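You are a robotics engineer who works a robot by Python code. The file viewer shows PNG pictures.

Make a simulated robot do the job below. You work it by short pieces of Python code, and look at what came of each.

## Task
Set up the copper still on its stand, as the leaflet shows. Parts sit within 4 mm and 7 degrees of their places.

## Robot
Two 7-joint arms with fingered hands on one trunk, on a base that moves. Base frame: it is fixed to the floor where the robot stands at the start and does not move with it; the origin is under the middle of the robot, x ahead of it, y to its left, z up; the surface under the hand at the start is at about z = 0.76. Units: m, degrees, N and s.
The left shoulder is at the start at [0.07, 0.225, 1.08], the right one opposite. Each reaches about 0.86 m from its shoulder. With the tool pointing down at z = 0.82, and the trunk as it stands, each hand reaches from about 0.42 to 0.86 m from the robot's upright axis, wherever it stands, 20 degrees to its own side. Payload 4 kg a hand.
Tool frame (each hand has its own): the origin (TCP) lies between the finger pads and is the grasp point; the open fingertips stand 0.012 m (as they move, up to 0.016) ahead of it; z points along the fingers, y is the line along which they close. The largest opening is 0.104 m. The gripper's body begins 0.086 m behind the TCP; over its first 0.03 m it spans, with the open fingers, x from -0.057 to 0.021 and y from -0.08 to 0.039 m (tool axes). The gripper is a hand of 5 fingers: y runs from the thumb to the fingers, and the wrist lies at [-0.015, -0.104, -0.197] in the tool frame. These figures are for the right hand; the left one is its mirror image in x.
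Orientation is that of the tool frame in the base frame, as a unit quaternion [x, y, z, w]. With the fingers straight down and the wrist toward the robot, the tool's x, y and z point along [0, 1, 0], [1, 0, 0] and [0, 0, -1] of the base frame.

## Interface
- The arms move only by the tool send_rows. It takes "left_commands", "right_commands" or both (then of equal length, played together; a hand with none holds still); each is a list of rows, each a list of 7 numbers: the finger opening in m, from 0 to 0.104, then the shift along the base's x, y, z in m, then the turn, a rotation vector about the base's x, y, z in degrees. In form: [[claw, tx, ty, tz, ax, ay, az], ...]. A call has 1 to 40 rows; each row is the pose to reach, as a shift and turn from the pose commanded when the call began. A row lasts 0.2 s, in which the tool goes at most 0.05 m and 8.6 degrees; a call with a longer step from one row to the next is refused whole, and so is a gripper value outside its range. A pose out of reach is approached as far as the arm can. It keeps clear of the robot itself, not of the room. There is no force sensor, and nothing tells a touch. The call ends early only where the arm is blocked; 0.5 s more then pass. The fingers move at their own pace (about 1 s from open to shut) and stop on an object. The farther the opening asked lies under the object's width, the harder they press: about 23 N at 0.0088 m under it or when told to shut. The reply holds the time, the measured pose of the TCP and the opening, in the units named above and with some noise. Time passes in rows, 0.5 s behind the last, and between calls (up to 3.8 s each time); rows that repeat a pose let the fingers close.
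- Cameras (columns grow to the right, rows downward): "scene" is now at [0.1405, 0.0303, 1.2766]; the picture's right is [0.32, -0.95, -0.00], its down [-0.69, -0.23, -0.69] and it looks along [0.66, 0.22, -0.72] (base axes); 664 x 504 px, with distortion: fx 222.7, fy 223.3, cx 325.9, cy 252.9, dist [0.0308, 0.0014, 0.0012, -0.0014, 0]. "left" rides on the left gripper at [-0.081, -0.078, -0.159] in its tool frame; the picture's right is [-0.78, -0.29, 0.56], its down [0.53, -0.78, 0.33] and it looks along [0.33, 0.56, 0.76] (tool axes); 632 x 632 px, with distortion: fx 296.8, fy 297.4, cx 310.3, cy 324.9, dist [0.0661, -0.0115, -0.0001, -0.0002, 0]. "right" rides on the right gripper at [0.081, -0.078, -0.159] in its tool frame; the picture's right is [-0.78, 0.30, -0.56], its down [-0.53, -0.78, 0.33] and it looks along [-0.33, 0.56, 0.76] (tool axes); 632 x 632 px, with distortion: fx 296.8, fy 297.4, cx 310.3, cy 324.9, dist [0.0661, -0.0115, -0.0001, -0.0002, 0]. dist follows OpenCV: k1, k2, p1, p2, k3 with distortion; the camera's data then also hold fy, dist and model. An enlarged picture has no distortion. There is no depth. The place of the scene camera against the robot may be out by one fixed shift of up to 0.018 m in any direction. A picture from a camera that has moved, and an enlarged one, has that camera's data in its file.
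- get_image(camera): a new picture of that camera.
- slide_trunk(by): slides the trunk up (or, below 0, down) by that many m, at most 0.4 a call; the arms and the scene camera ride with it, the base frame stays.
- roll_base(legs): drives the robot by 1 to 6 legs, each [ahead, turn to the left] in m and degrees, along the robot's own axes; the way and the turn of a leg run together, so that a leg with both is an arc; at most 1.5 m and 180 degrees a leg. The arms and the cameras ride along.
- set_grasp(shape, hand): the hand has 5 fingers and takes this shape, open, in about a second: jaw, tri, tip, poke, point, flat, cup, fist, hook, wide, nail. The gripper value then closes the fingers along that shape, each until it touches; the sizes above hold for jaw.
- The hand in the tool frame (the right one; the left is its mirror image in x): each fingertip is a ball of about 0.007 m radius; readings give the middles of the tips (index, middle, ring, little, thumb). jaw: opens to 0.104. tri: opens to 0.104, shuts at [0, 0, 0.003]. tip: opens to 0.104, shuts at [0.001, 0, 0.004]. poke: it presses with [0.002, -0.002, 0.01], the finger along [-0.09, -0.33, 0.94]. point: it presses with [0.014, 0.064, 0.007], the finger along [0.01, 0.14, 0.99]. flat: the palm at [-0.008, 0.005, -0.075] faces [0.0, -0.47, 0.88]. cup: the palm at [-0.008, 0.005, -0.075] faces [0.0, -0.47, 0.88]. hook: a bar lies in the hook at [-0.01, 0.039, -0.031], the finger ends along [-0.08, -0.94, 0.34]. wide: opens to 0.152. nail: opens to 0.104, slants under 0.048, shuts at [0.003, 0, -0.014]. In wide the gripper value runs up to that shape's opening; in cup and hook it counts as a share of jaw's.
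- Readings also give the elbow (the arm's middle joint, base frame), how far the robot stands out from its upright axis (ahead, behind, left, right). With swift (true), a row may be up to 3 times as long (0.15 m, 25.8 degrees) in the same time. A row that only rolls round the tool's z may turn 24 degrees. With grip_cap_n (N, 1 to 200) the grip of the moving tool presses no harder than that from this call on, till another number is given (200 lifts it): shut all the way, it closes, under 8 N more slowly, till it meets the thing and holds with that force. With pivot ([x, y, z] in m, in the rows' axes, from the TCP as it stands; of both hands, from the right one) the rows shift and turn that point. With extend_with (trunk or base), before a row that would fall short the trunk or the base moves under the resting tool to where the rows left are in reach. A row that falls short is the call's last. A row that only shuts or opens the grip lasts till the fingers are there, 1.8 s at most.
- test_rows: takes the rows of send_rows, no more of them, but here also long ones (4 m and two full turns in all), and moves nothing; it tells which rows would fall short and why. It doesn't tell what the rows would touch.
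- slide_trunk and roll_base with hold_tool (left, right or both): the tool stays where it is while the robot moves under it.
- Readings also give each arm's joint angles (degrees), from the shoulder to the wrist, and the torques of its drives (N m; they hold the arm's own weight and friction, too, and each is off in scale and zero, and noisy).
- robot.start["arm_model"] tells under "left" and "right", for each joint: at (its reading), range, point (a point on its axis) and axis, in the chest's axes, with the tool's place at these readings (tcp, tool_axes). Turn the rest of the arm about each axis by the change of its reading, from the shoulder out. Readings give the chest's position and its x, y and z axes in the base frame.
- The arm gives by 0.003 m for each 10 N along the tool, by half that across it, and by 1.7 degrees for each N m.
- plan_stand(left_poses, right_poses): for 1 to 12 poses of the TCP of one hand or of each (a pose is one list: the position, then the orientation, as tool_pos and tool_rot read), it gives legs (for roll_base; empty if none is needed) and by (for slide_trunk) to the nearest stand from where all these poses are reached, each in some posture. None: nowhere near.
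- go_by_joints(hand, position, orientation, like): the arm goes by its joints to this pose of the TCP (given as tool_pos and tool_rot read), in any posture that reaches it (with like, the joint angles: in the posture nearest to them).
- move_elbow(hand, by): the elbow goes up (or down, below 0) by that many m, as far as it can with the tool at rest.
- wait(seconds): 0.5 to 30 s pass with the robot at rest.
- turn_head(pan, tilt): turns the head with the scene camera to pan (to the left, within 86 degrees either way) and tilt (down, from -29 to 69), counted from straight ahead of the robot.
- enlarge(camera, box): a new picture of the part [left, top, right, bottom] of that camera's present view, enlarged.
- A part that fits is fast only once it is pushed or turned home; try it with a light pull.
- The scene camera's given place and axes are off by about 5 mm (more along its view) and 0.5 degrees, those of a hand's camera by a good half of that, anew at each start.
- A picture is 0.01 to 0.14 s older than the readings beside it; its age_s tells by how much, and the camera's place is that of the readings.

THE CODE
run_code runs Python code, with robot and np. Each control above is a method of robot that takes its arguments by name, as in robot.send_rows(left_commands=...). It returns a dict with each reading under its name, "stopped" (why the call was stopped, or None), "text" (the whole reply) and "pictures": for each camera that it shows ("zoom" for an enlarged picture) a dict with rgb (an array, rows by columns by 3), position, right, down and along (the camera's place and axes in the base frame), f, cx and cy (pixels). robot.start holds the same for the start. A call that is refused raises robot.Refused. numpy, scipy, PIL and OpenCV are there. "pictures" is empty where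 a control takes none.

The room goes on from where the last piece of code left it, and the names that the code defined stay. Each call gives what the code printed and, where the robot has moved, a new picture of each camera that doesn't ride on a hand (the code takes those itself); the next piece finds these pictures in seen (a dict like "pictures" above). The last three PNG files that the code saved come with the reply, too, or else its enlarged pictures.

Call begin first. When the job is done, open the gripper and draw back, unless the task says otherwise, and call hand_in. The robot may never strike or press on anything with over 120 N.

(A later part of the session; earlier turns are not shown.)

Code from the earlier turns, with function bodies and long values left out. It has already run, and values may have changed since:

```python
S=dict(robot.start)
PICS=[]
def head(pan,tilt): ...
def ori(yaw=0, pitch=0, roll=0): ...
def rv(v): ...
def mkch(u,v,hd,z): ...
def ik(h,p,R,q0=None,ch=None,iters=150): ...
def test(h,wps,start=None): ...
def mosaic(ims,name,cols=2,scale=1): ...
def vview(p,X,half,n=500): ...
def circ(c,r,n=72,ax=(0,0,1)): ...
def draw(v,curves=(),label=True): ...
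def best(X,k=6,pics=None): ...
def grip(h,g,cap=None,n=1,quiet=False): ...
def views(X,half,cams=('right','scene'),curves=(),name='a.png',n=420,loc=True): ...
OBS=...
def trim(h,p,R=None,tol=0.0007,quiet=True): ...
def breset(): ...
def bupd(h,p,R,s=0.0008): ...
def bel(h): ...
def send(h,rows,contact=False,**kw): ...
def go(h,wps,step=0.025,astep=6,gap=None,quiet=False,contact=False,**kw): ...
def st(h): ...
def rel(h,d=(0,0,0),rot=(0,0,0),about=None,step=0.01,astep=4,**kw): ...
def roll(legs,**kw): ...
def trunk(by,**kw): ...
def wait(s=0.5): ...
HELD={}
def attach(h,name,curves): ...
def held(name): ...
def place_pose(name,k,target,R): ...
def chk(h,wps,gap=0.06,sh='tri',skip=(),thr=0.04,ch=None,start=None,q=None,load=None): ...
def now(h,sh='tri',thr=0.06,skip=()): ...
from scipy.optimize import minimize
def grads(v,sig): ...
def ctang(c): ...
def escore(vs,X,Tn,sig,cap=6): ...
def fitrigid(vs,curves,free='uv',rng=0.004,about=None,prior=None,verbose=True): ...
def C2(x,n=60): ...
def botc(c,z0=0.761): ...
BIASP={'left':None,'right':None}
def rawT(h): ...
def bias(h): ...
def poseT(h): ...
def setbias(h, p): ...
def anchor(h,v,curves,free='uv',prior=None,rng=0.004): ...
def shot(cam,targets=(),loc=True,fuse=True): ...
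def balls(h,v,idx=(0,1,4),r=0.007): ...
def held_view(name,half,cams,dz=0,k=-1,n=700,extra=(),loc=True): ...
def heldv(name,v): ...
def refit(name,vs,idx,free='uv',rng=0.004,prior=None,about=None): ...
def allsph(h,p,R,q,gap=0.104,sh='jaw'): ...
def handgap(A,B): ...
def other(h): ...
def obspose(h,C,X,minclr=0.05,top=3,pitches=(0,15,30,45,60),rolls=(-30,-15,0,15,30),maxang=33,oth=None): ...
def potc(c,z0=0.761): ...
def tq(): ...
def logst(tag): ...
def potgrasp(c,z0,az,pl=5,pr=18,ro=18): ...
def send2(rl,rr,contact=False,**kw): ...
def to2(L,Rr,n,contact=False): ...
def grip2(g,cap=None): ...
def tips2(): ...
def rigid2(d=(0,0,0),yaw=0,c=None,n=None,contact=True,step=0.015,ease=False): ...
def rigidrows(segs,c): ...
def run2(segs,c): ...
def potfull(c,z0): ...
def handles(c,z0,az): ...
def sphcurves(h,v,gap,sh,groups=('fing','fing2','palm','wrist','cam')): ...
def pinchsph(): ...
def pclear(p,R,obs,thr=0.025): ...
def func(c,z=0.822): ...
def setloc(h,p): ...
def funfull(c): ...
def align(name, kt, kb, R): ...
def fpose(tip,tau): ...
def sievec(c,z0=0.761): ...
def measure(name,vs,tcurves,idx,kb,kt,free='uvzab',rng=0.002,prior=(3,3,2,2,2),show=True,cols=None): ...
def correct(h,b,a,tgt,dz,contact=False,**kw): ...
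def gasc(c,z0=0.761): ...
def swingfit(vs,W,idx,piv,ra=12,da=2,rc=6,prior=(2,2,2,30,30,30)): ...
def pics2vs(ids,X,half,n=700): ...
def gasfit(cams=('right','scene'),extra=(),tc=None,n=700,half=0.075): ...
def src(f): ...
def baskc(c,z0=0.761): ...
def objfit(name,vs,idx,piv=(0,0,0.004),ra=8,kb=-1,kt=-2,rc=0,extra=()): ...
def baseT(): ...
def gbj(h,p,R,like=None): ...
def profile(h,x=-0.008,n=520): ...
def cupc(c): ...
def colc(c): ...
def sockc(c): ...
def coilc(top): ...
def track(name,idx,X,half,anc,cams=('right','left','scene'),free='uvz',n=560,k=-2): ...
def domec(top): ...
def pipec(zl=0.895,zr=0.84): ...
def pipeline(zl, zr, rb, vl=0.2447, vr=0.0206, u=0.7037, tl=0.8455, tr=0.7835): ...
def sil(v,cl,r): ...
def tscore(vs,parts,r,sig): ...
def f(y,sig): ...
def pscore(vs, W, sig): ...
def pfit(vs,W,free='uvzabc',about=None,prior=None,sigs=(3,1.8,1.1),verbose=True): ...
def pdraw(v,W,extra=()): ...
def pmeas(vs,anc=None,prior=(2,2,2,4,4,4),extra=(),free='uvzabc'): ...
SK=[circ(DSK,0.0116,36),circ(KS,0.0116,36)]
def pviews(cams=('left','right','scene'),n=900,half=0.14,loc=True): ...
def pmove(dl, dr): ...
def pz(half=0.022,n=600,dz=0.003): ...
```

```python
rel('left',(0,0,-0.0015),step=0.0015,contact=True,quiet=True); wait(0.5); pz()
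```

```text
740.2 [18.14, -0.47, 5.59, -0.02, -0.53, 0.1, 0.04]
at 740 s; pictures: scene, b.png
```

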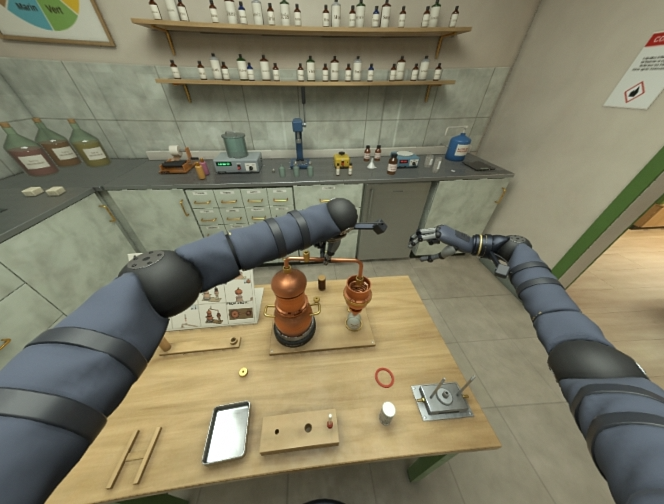

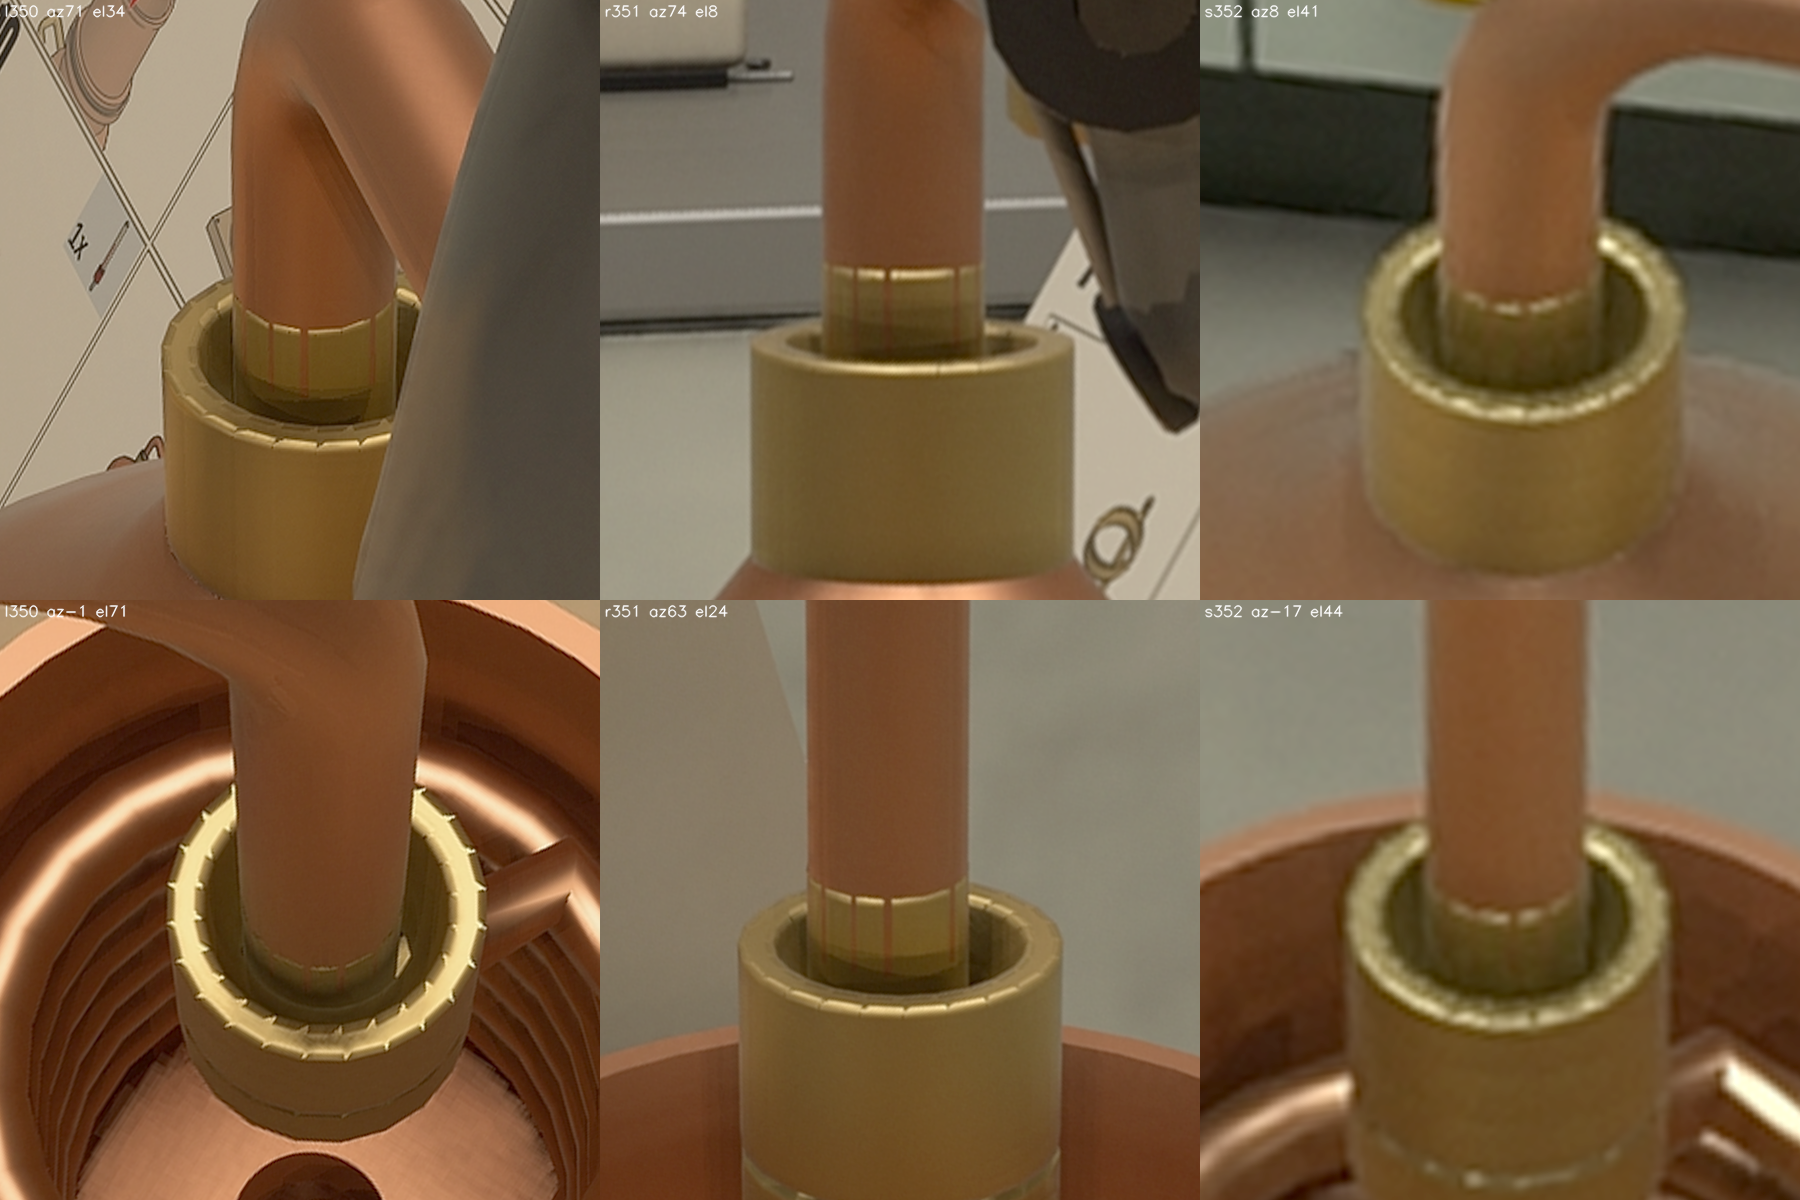

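```python
rel('left',(0,0,0.0008),step=0.001,contact=True,quiet=True)
Wh=held('pipe')
grip('left',0.014); grip('left',0.034)
rel('left',(0,0,0.02),step=0.005); rel('left',(0,0,0.025),step=0.012)
vs,vd,vk=pviews()
x,PW=pfit(vs,Wh,'uvzabc',prior=[2,2,2,3,3,3]); A,D=PW[0][0],PW[4][-1]; ax=PW[4][0]-PW[4][-1]; ax/=np.linalg.norm(ax); print(A,D,np.degrees(ax[:2]),PW[5].mean(0))
mosaic([pdraw(v,PW,SK) for v in vs[1:]],'a.png',2); mosaic([draw(v) for v in vd+vk],'b.png',3)
```

```text
gap 0.0123 [[-0.0091, 0.0144, 0.004], [0.0077, 0.0131, 0.0035], [0.0251, -0.0078, -0.0598], [0.0363, -0.0076, -0.0646], [0.0002, -0.0165, 0.0033]]
gap 0.0311 [[-0.0096, 0.0235, 0.0039], [0.0075, 0.0236, 0.0056], [0.0253, -0.0069, -0.0553], [0.0358, -0.0078, -0.0616], [0.0003, -0.0247, 0.0037]]
left bel [ 0.7333 -0.3163  1.1331] read-bel [ 1.   1.  -0.7] z [ 0.     0.162 -0.987] gap 0.0311 q [ 88  -3 -85  62  49 -85  62] elb [ 0.48 -0.07  1.31]
left bel [ 0.7334 -0.3161  1.158 ] read-bel [ 0.6  0.7 -0.6] z [ 0.     0.161 -0.987] gap 0.0311 q [ 90  -3 -83  61  50 -87  61] elb [ 0.48 -0.06  1.32]
left loc 107 of 145 [ 0.8 -0.1  0.2] [-0.04 -0.08 -0.01]
right loc 15 of 26 [-0.6  0.2  0.4] [ 0.09 -0.02  0.  ]
scene loc 153 of 189 [-0.   0.8 -0.4] [0.01 0.01 0.02]
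pfit uvzabc [-1.43  1.36  0.84 -0.19 -0.16 -0.05] score 0.436 (was 0.322)
[ 0.7319 -0.1989  1.0748] [ 0.7297 -0.4234  1.0136] [0.3419 0.2154] [ 0.7323 -0.2584  1.1417]
at 745 s; pictures: scene, a.png, b.png
```

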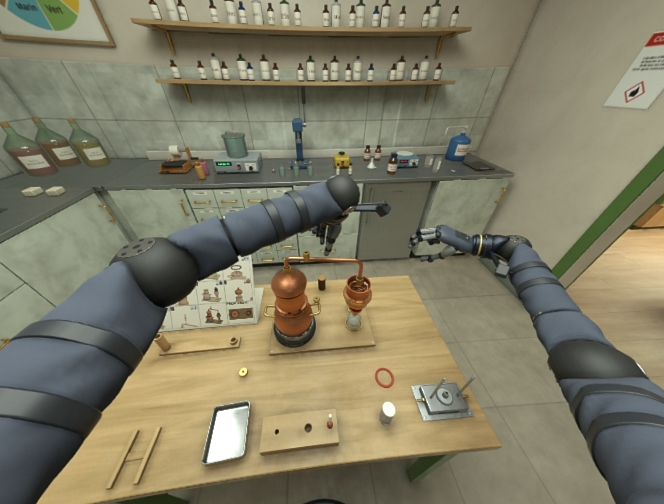

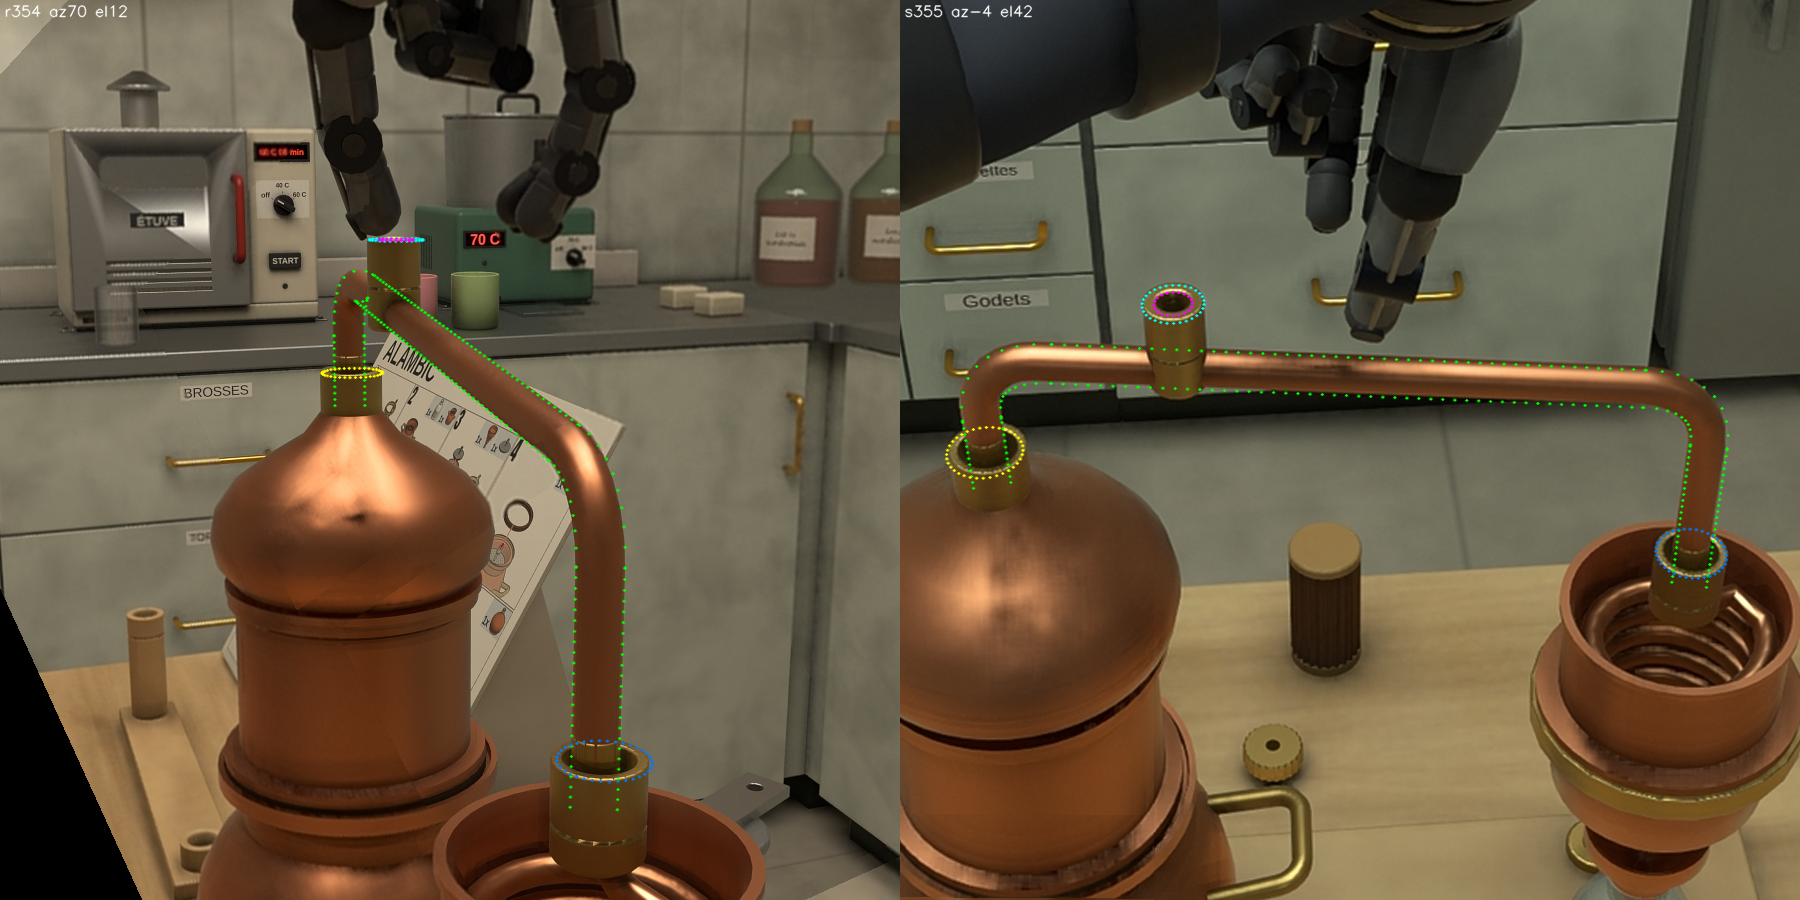

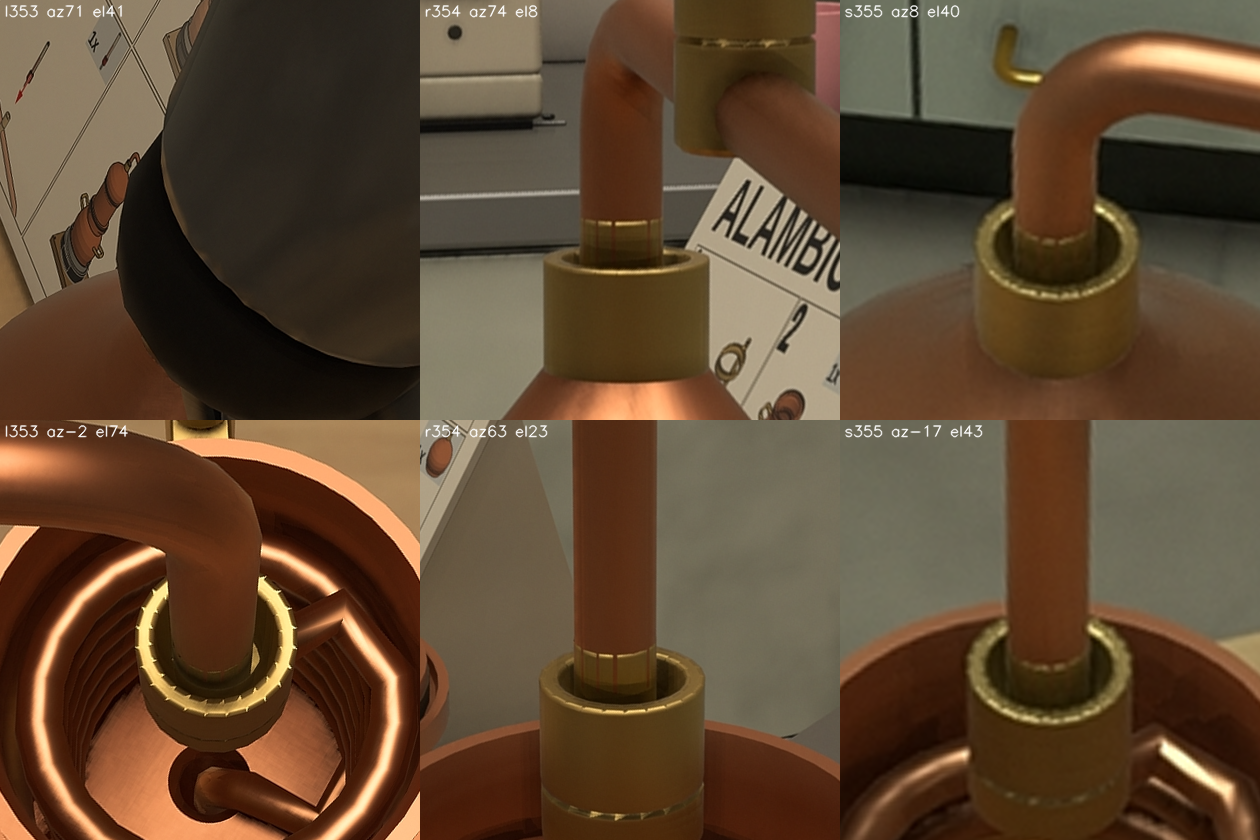

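```python
TS=np.array([0.7323,-0.2584,1.1415]); OBS['pipe']=(0.724,0.741,-0.43,-0.19,1.02,1.128); OBS['tsock']=(0.7323,-0.2584,0.01,1.1,1.142)
TH=np.array([0.4238,-0.298,0.8678])
for (u,z) in [(0.077,1.29),(0.03,1.29),(0.03,1.36),(0.05,1.36),(0.03,1.42)]:
    ch=mkch(u,-0.25,0,z); print(u,z)
    for yaw in [-35,-50]:
        s=''
        for p in [TH-[0,0,0.008],TS+[0,0,0.10],TS+[0,0,0.066]]:
            q,e,ea=ik('left',p,ori(yaw),ch=ch,q0=[55,30,-60,100,55,-60,20]); s+=' %s e%.3f'%(q.round(0).astype(int).tolist(),e)
        print('  ',yaw,s)
L=best(TH-[0,0,0.03],4); vv=[vview(p,TH-[0,0,0.035],0.05,450) for p in L]
v2=views(TH-[0,0,0.035],0.05,cams=('scene',),name=None,n=450)
mosaic([draw(v) for v in vv+v2+[vview(PICS[261],TH-[0,0,0.035],0.05,450)]],'a.png',3)
```

```text
0.077 1.29
   -35  [24, 21, -73, 117, 4, -76, 44] e0.000 [98, 15, -75, 68, 79, -73, 19] e0.000 [94, 16, -75, 71, 76, -72, 20] e0.000
   -50  [28, 24, -74, 117, 16, -68, 31] e0.000 [96, 14, -71, 62, 86, -74, -1] e0.000 [92, 15, -71, 65, 84, -72, -1] e0.000
0.03 1.29
   -35  [31, 20, -73, 111, 11, -72, 44] e0.000 [97, 7, -71, 50, 78, -73, 7] e0.000 [93, 9, -71, 53, 75, -71, 9] e0.000
   -50  [34, 23, -73, 110, 23, -64, 28] e0.000 [96, 5, -67, 41, 85, -75, -14] e0.000 [93, 7, -67, 46, 83, -72, -13] e0.000
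0.03 1.36
   -35  [22, 18, -70, 101, 5, -61, 40] e0.000 [89, 10, -71, 56, 72, -69, 10] e0.000 [85, 10, -71, 58, 69, -67, 11] e0.000
   -50  [26, 21, -70, 99, 18, -54, 22] e0.000 [89, 8, -67, 49, 81, -70, -12] e0.000 [85, 8, -67, 50, 79, -67, -12] e0.000
0.05 1.36
   -35  [20, 19, -70, 103, 2, -63, 40] e0.000 [89, 13, -73, 64, 72, -69, 15] e0.000 [85, 13, -72, 65, 69, -67, 16] e0.000
   -50  [23, 21, -71, 102, 15, -55, 24] e0.000 [88, 12, -69, 57, 81, -70, -7] e0.000 [84, 12, -68, 59, 78, -67, -7] e0.000
0.03 1.42
   -35  [19, 16, -69, 90, 1, -51, 39] e0.000 [82, 10, -70, 58, 67, -65, 11] e0.000 [79, 10, -70, 58, 64, -63, 10] e0.000
   -50  [22, 18, -70, 88, 15, -45, 19] e0.000 [82, 9, -67, 51, 77, -66, -12] e0.000 [78, 9, -66, 51, 75, -63, -13] e0.000
scene loc 146 of 181 [ 0.   1.  -0.3] [-0.    0.01  0.02]
at 745 s; pictures: a.png
```

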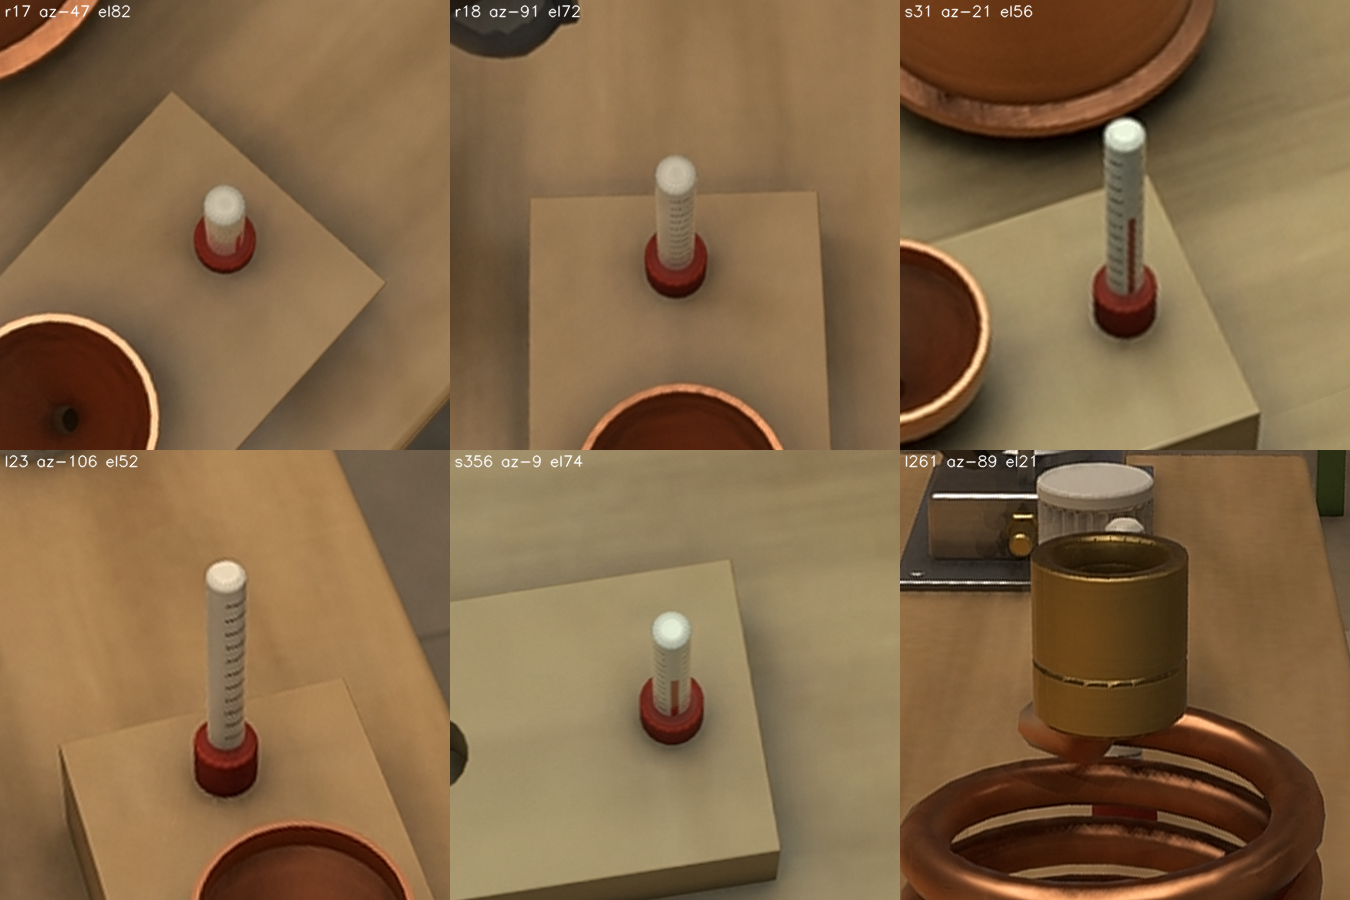

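```python
Rt=ori(-45)
wl=[((0.725,-0.316,1.185),bel('left')[1]),((0.62,-0.29,1.19),ori(-20,0,3)),((0.56,-0.27,1.10),Rt)]
chk('left',wl,0.034,'tri',thr=0.07); print(test('left',wl)[:60]); go('left',wl,step=0.025)
go('right',[((0.68,-0.62,1.12),ori(60,45,0))],step=0.03)
roll([[-0.04,0]]); BIASP['right']=None; BIASP['left']=None; breset()
pt=TH+[0,0,-0.010]-Rt@[0,0.001,0.004]
B=allsph('left',pt,Rt,ik('left',pt,Rt)[0])
for C in [(0.45,-0.60,0.99),(0.50,-0.60,1.0),(0.45,-0.62,1.03)]:
    print(C); o=obspose('right',C,TH+[0,0,-0.02],oth=B,top=2,pitches=(0,15,30,45,60))
```

```text
rows 9 ik err 0.0000 q [ 84.  30. -87. 114.  61. -64.  44.] [(46, 'pipe', 'fing', 0), (46, 'tsock', 'fing2', 1), (55, 'pipe', 'fing2', 2)]
every row is in reach
left fingertips at the last pose, as n
left bel [ 0.5604 -0.271   1.1002] read-bel [ 0.3 -0.6  0.1] z [ 0.001 -0.004 -1.   ] gap 0.0309 q [ 81  30 -83 114  59 -67  43] elb [0.44 0.12 1.27]
right bel [ 0.6798 -0.6203  1.1206] read-bel [-0.9 -0.9  2.3] z [ 0.357  0.612 -0.706] gap 0.0449 q [ 34  51 -12  64 128 -74 -79] elb [ 0.29 -0.73  1.16]
left T [ 0.5205 -0.2702  1.1003] z [ 0.003 -0.003 -1.   ] y [ 0.709 -0.705  0.004] gap 0.0309 q [80.3, 29.6, -82.9, 114.2, 58.8, -66.7, 42.8] elb [0.401 0.118 1.27 ]
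right T [ 0.6401 -0.622   1.1209] z [ 0.361  0.611 -0.704] y [0.353 0.61  0.71 ] gap 0.0449 q [34.6, 51.0, -12.5, 64.0, 128.4, -73.9, -79.1] elb [ 0.249 -0.73   1.155]
base T [ 0.0404 -0.2528] 0.3 chest z 1.3161 clock 751.4
(0.45, -0.6, 0.99)
(0.5, -0.6, 1.0)
(105, 30, -15) [ 0.581 -0.439  0.92 ] [  34.   31.  -27.   58.  108.  -86. -110.] hand gap 0.102
(90, 45, 15) [ 0.535 -0.42   0.928] [  37.   26.  -29.   44.  118. -100.  -97.] hand gap 0.088
(0.45, -0.62, 1.03)
(75, 45, 15) [ 0.531 -0.456  0.958] [ 22.  33. -14.  66. 118. -88. -85.] hand gap 0.124
(90, 45, 0) [ 0.53  -0.451  0.969] [ 23.  34. -15.  69. 119. -89. -93.] hand gap 0.117
at 751 s; pictures: scene
```

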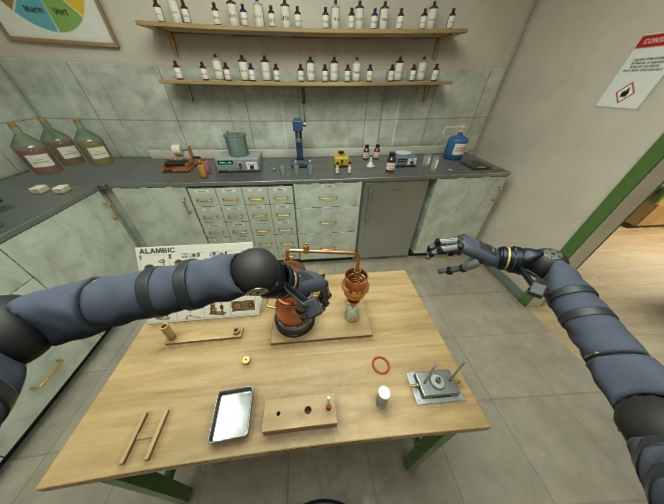

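```python
OR=((0.535,-0.47,0.975),ori(75,42,12)); wr=[((0.55,-0.52,1.08),ori(70,45,8)),OR]; chk('right',wr,0.045,'tri',thr=0.08); print(test('right',wr)[:60])
wl=[(pt+[0.02,0,0.14],Rt),(pt+[0,0,0.035],Rt),(pt,Rt)]; chk('left',wl,0.03,'tri',skip=('th',),thr=0.06); print(test('left',wl)[:60])
print([round(handgap(allsph('left',*w,ik('left',*w)[0]),allsph('right',*OR,ik('right',*OR)[0])),3) for w in wl+[bel('left')]])
go('left',[w+(0.028,) for w in wl[:2]],step=0.025); go('right',wr,step=0.03)
head(-5,55)
def thc(top):
    top=np.array(top,float); return [circ(top+[0,0,-0.0618],0.0074,24),circ(top+[0,0,-0.0738],0.0074,24),np.array([top]),np.array([top+[0,0,-0.0738]])]
def thdraw(v,W,extra=()):
    t,b=W[-2][0],W[-1][0]; a=(t-b)/np.linalg.norm(t-b)
    return draw(v,[sil(v,np.linspace(t-a*0.002,t-a*0.06,25),0.0043)[0]]+list(W)+list(extra))
vs=views(TH+[0,0,-0.02],0.06,cams=('left','right','scene'),name=None,n=640)
mosaic([thdraw(v,thc(TH),balls('left',v)) for v in vs],'a.png',3)
```

```text
rows 9 ik err 0.0000 q [ 20.  33.  -9.  71. 114. -88. -81.] []
every row is in reach
right fingertips at the last pose, as 
rows 11 ik err 0.0000 q [ 38.  24. -83. 109.  16. -61.  43.] [(46, 'thc', 'fing', 10), (57, 'block', 'fing', 10)]
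every row is in reach
left fingertips at the last pose, as n
[np.float64(0.087), np.float64(0.13), np.float64(0.141), np.float64(0.123)]
left bel [ 0.4222 -0.2971  0.8975] read-bel [-0.4  0.1  0.3] z [ 0.001 -0.004 -1.   ] gap 0.0268 q [ 56  25 -99 114  21 -61  60] elb [0.36 0.1  1.14]
right bel [ 0.535  -0.4702  0.9744] read-bel [-0.  -0.1 -0.3] z [-0.033  0.684 -0.729] gap 0.0449 q [ 23  41 -23  71 126 -80 -85] elb [ 0.23 -0.69  1.09]
left loc 40 of 61 [0.2 1.1 0.2] [ 0.   -0.06  0.05]
right loc 5 of 13 [ 0.8 -0.4 -0.6] [-0.07 -0.03  0.01]
scene loc 243 of 301 [-0.7  1.3 -0.6] [0.01 0.02 0.  ]
at 758 s; pictures: scene, a.png
```

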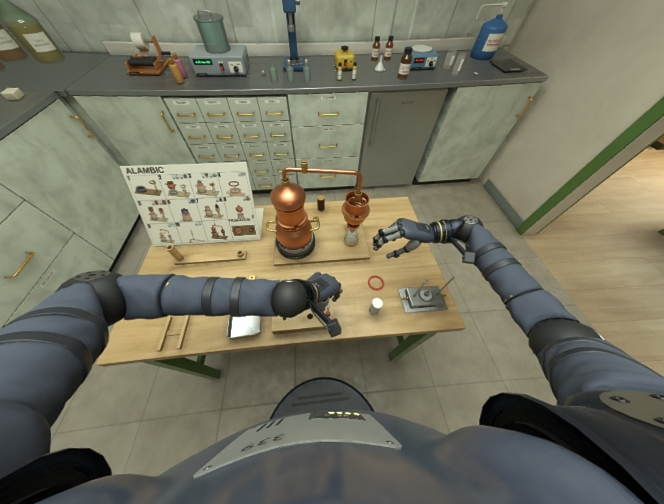

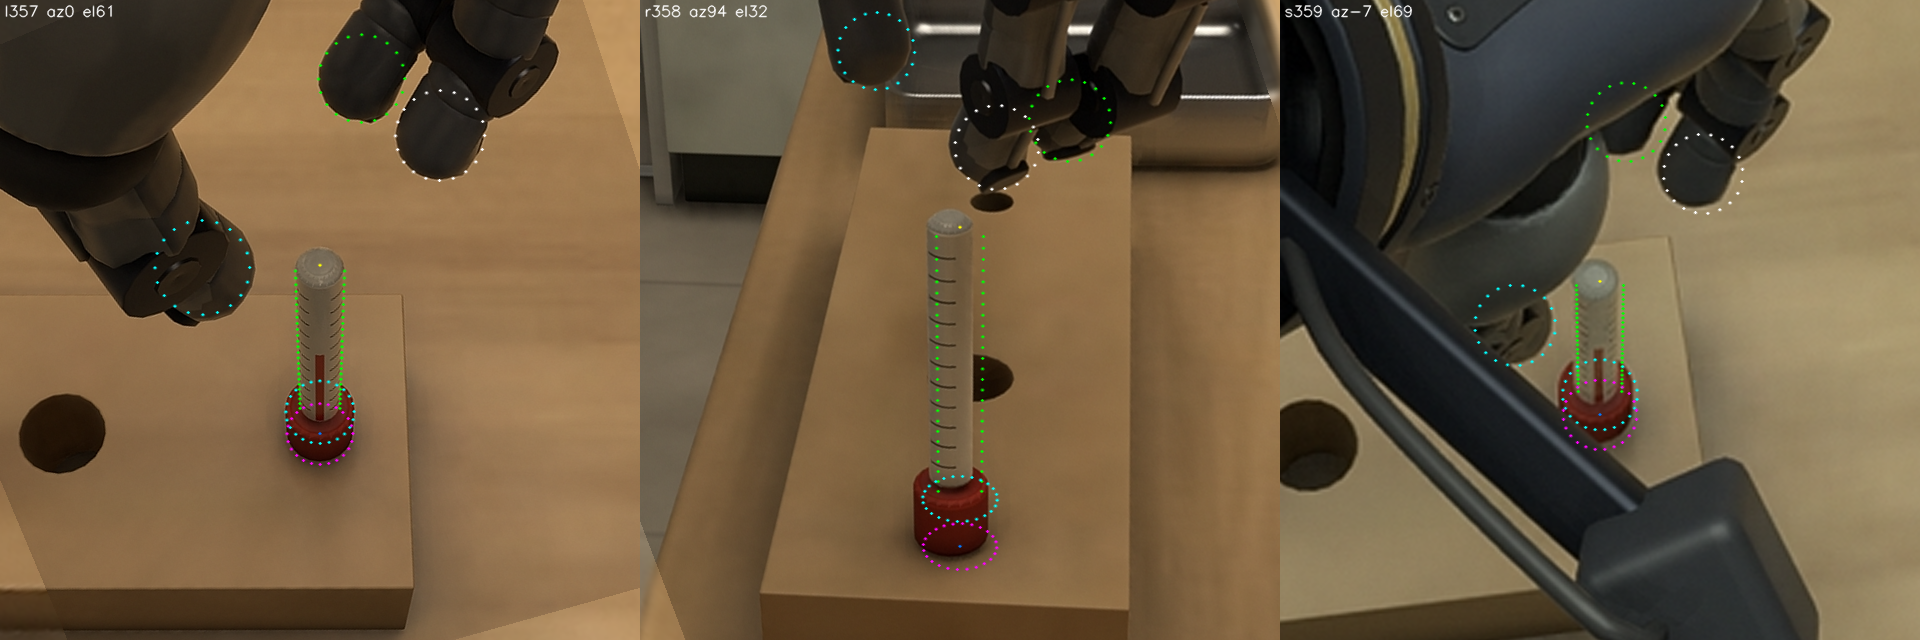

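```python
pt=TH+[-0.0004,0,-0.011]-Rt@[0,0.002,0.004]
go('left',[(pt+[0,0,0.012],Rt)],step=0.012); go('left',[(pt,Rt)],step=0.006)
grip('left',0.018,cap=6)
vs=views(TH+[0,0,-0.012],0.035,cams=('left','right','scene'),name=None,n=640)
mosaic([thdraw(v,thc(TH),balls('left',v)) for v in vs],'a.png',3)
```

```text
left bel [ 0.4219 -0.2967  0.8725] read-bel [-0.3 -0.4 -1.3] z [ 0.001  0.002 -1.   ] gap 0.0268 q [  54   24 -100  111   18  -58   59] elb [0.36 0.09 1.13]
left bel [ 0.4219 -0.2967  0.8608] read-bel [-0.3 -0.3  0.2] z [-0.002  0.004 -1.   ] gap 0.0268 q [  53   24 -100  109   18  -57   59] elb [0.36 0.09 1.13]
gap 0.0166 [[-0.0093, 0.0158, 0.0041], [0.0077, 0.0169, 0.0037], [0.0247, -0.0068, -0.0561], [0.0358, -0.0078, -0.0616], [-0.0002, -0.0181, 0.0035]]
left loc 18 of 31 [ 0.1  0.3 -0.5] [-0.   -0.    0.05]
right few matches 11
scene loc 246 of 303 [-0.8  1.3 -0.6] [0.01 0.02 0.01]
at 761 s; pictures: scene, a.png
```

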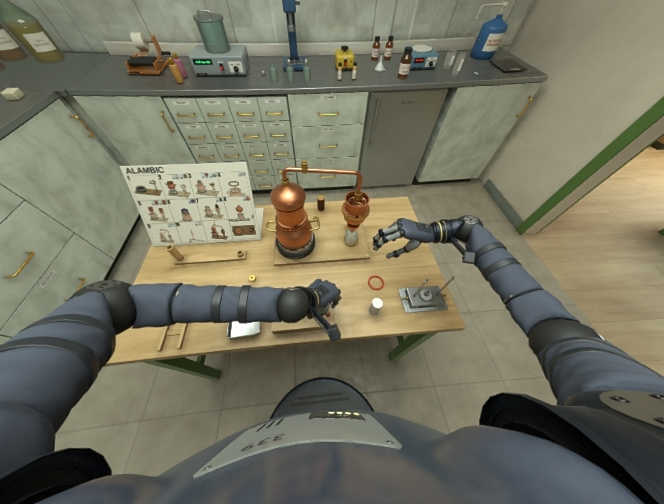

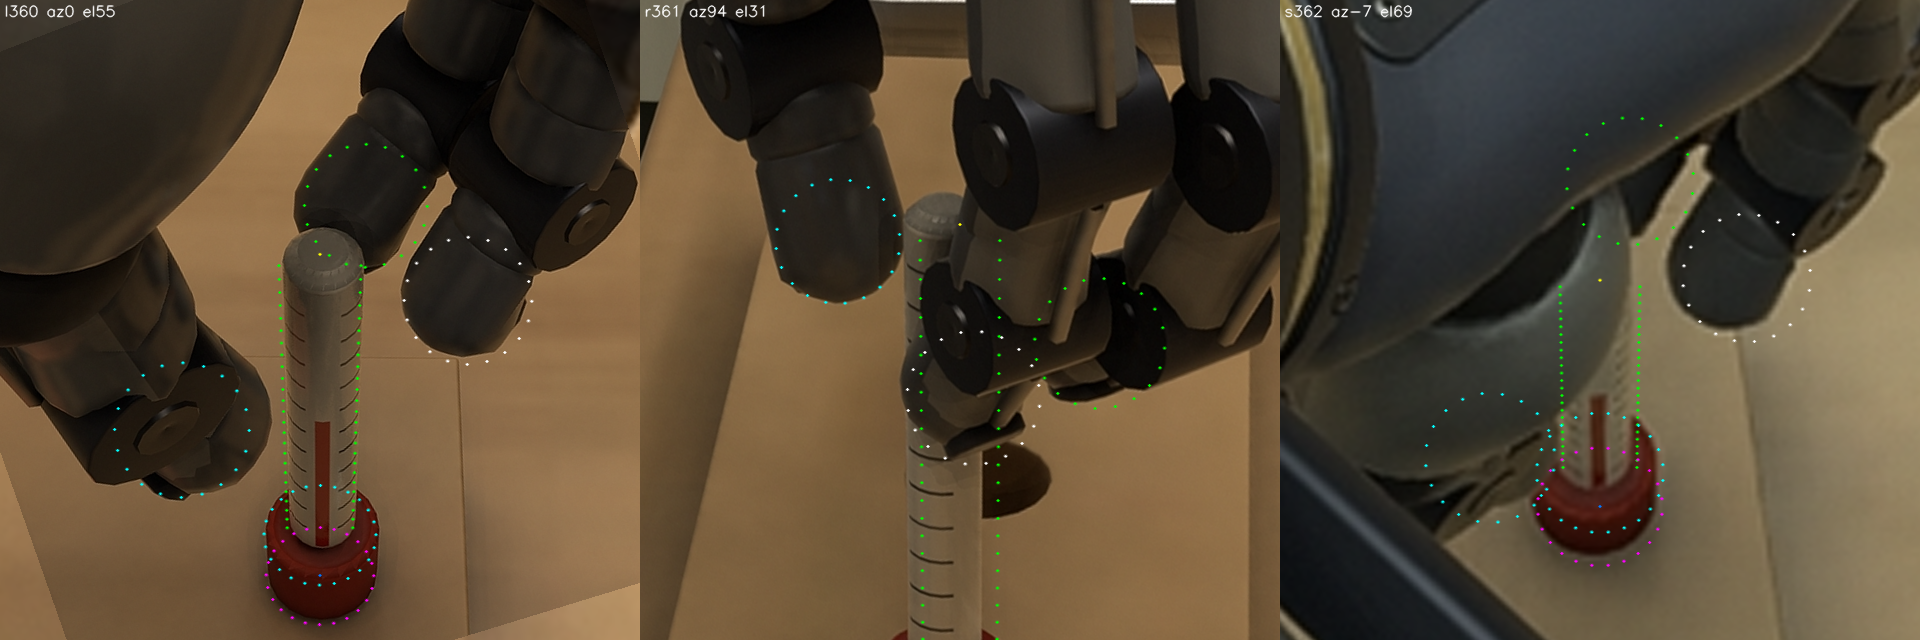

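```python
rel('left',(-0.0005,-0.0004,0),step=0.002,contact=True,quiet=True)
grip('left',0.008,cap=5); grip('left',0.0,cap=5); wait(0.5); print(S['left_finger_gap'],S['left_fingertips'])
attach('left','th',thc(TH+[-0.0005,0,0]))
v0=views(TH+[0,0,-0.03],0.05,cams=('left','right'),name=None,n=640)
rel('left',(0,0,0.02),step=0.004,contact=True); rel('left',(0,0,0.03),step=0.008)
vs=views(TH+[0,0,0.01],0.065,cams=('left','right'),name=None,n=640)
mosaic([thdraw(v,thc(TH)) for v in v0]+[thdraw(v,heldv('th',v)) for v in vs],'a.png',2); print(S['left_finger_gap'])
```

```text
gap 0.01 [[-0.0079, 0.0112, 0.005], [0.0087, 0.0099, 0.002], [0.025, -0.0067, -0.0567], [0.0359, -0.0077, -0.0633], [0.0004, -0.0098, 0.0016]]
gap 0.005 [[-0.0093, 0.0111, 0.0038], [0.0091, 0.0067, 0.0034], [0.025, -0.0068, -0.0554], [0.0354, -0.008, -0.0616], [-0.0001, -0.012, 0.0031]]
0.0004 [[-0.0097, 0.0067, 0.0045], [0.0094, 0.0043, 0.0042], [0.026, -0.0066, -0.0559], [0.0365, -0.0081, -0.0615], [-0.0004, -0.0089, 0.0033]]
left loc 28 of 41 [ 1.2  0.8 -0.7] [ 0.01 -0.01  0.04]
right loc 4 of 12 [ 0.8 -0.5 -0.5] [-0.06 -0.02 -0.01]
left bel [ 0.4219 -0.297   0.8802] read-bel [ 0.6 -1.3  0.9] z [-0.003  0.005 -1.   ] gap 0.0 q [ 54  24 -99 112  20 -59  58] elb [0.36 0.09 1.13]
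left bel [ 0.4218 -0.2974  0.9101] read-bel [-0.5 -1.5 -0.3] z [-0.002  0.004 -1.   ] gap 0.0 q [ 58  25 -98 116  23 -62  58] elb [0.37 0.1  1.15]
left loc 38 of 58 [ 1.4 -0.1 -0.4] [-0.04  0.04 -0.04]
right few matches 10
0.0
at 766 s; pictures: scene, a.png
```

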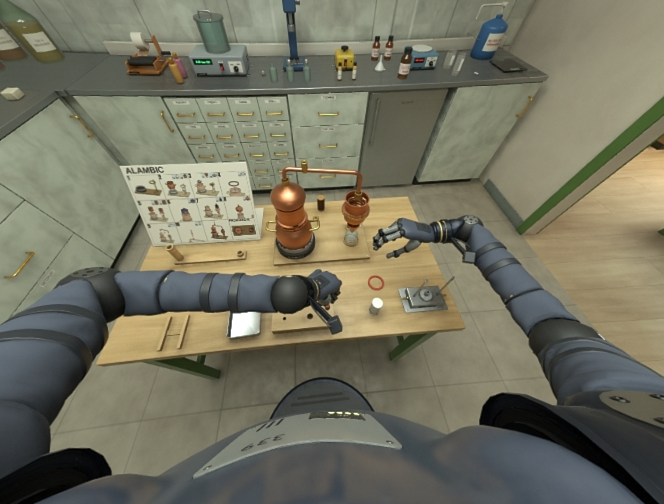

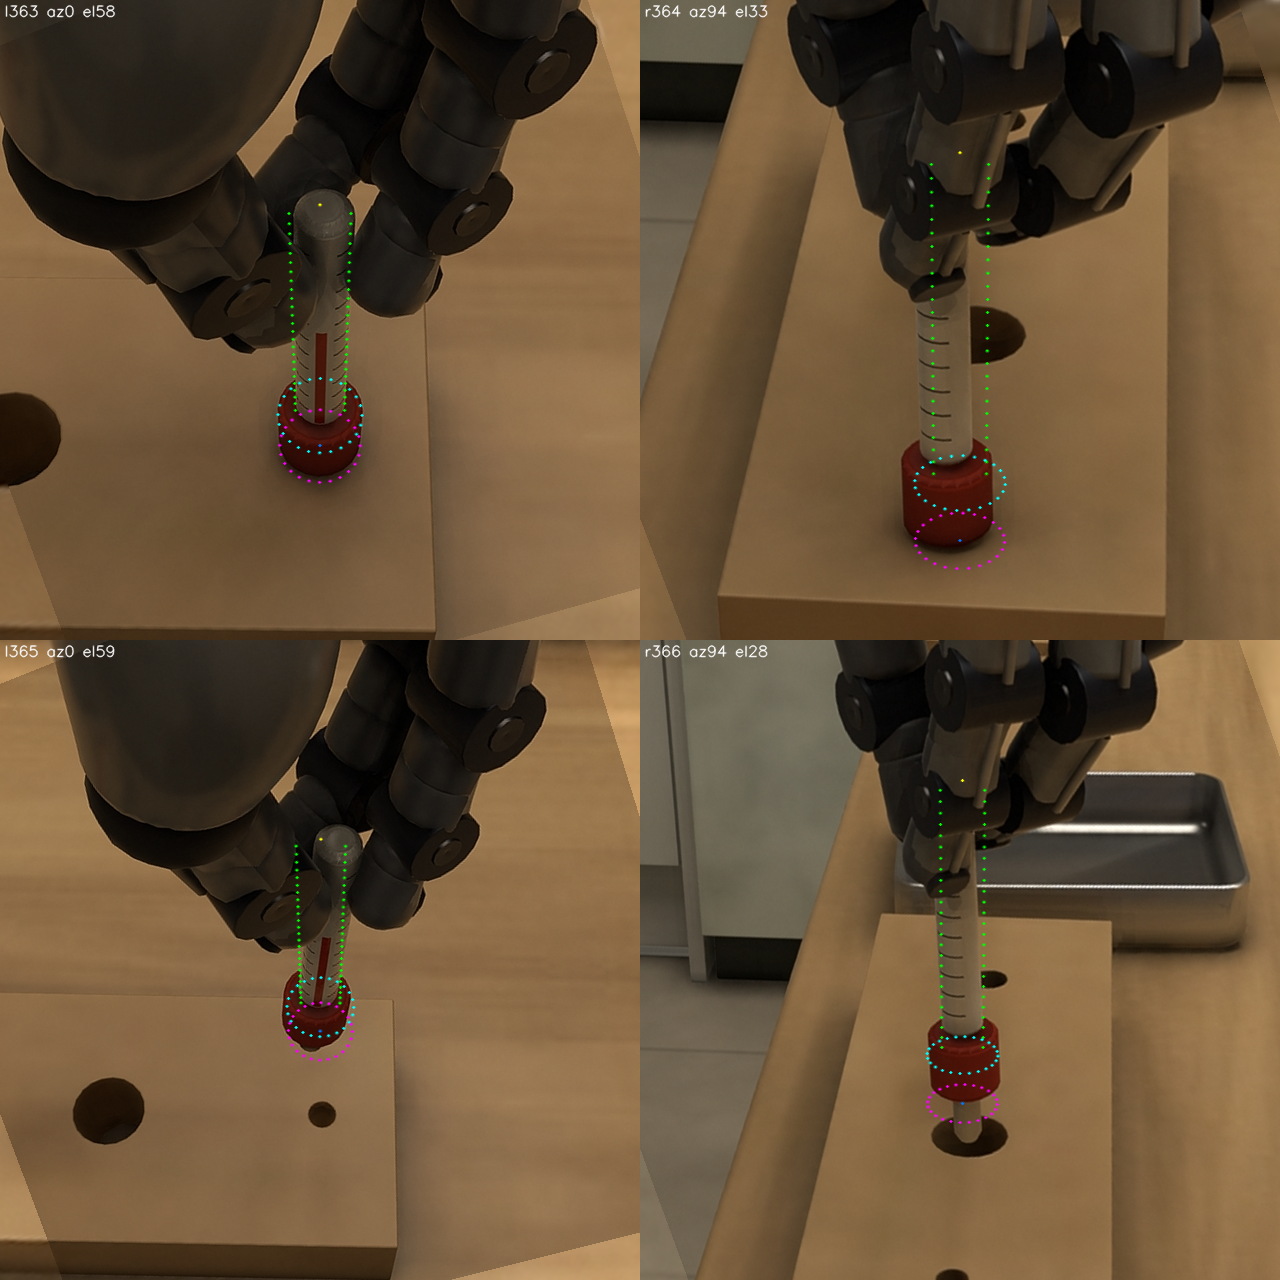

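```python
print(S['left_fingertips'])
def thfit(vs,W,free='uvzab',prior=(2,2,1,10,10),about=None):
    c0=W[-2][0]+0.011*(W[-1][0]-W[-2][0])/0.0738 if about is None else about; idx=['uvzabc'.index(k) for k in free]; sc=np.array([1e-3]*3+[np.radians(1)]*3)
    def F(y): x=np.zeros(6); x[idx]=y; x=x*sc; Q=rv(x[3:]); return [(w-c0)@Q.T+c0+x[:3] for w in W]
    def sco(W,sig):
        t,b=W[-2][0],W[-1][0]; a=(t-b)/np.linalg.norm(t-b); s=0
        for v in vs:
            XT=[sil(v,np.linspace(t-a*0.002,t-a*0.058,30),0.0043),sil(v,np.linspace(b+a*0.002,b+a*0.0105,10),0.0074),sil(v,np.linspace(b-a*0.003,b-a*0.012,6),0.003)]
            s+=escore([v],np.vstack([x for x,_ in XT]),np.vstack([x for _,x in XT]),sig)
        return s/len(vs)
    f=lambda y,sig:-sco(F(y),sig)+0.004*((y/np.array(prior))**2).sum()
    y=np.zeros(len(idx))
    for sig in (6,3,1.5): y=minimize(f,y,args=(sig,),method='Nelder-Mead',options=dict(initial_simplex=np.vstack([y,y+0.8*np.eye(len(y))]),xatol=0.02,fatol=1e-5,maxfev=400)).x
    W=F(y); t,b=W[-2][0],W[-1][0]; a=(t-b)/np.linalg.norm(t-b); print('th',y.round(2),'score %.2f'%-f(y,1.5),'seat',b,'tilt',np.degrees(a[:2]).round(1)); return W
ims=[]
for i in range(2):
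    vs=views(TH+[0,0,0.01],0.06,cams=('left','right'),name=None,n=600,loc=False)
    vs[1]['C']=vs[1]['pic']['C']=vs[1]['C']+[0.0018,0,0]
    W=thfit(vs,heldv('th',vs[0])); p,R=vs[0]['pic']['tool']; HELD['th']=('left',[(c-p)@R for c in W]); print('top in tool',((W[-2][0]-p)@R*1000).round(1),S['left_fingertips'])
    ims+=[thdraw(v,W) for v in vs]
    if i==0: wait(5)
mosaic(ims,'a.png',2)
```

```text
[[-0.0091, 0.0073, 0.0045], [0.0088, 0.0004, 0.0027], [0.0235, -0.0066, -0.061], [0.0356, -0.0071, -0.0671], [0.0002, -0.0072, 0.003]]
th [-0.04 -1.91  1.3   2.87 -2.28] score 0.16 seat [ 0.4268 -0.2968  0.8448] tilt [-2.3 -2.9]
top in tool [-1.3  3.3 -8.6] [[-0.0091, 0.0073, 0.0045], [0.0088, 0.0004, 0.0027], [0.0235, -0.0066, -0.061], [0.0356, -0.0071, -0.0671], [0.0002, -0.0072, 0.003]]
th [ 0.12 -0.54 -0.21  0.71  0.12] score 0.50 seat [ 0.4269 -0.2965  0.8446] tilt [-2.2 -3.6]
top in tool [-1.6  3.9 -8.4] [[-0.0091, 0.0073, 0.0045], [0.0088, 0.0004, 0.0027], [0.0235, -0.0066, -0.061], [0.0356, -0.0071, -0.0671], [0.0002, -0.0072, 0.003]]
at 771 s; pictures: scene, a.png
```

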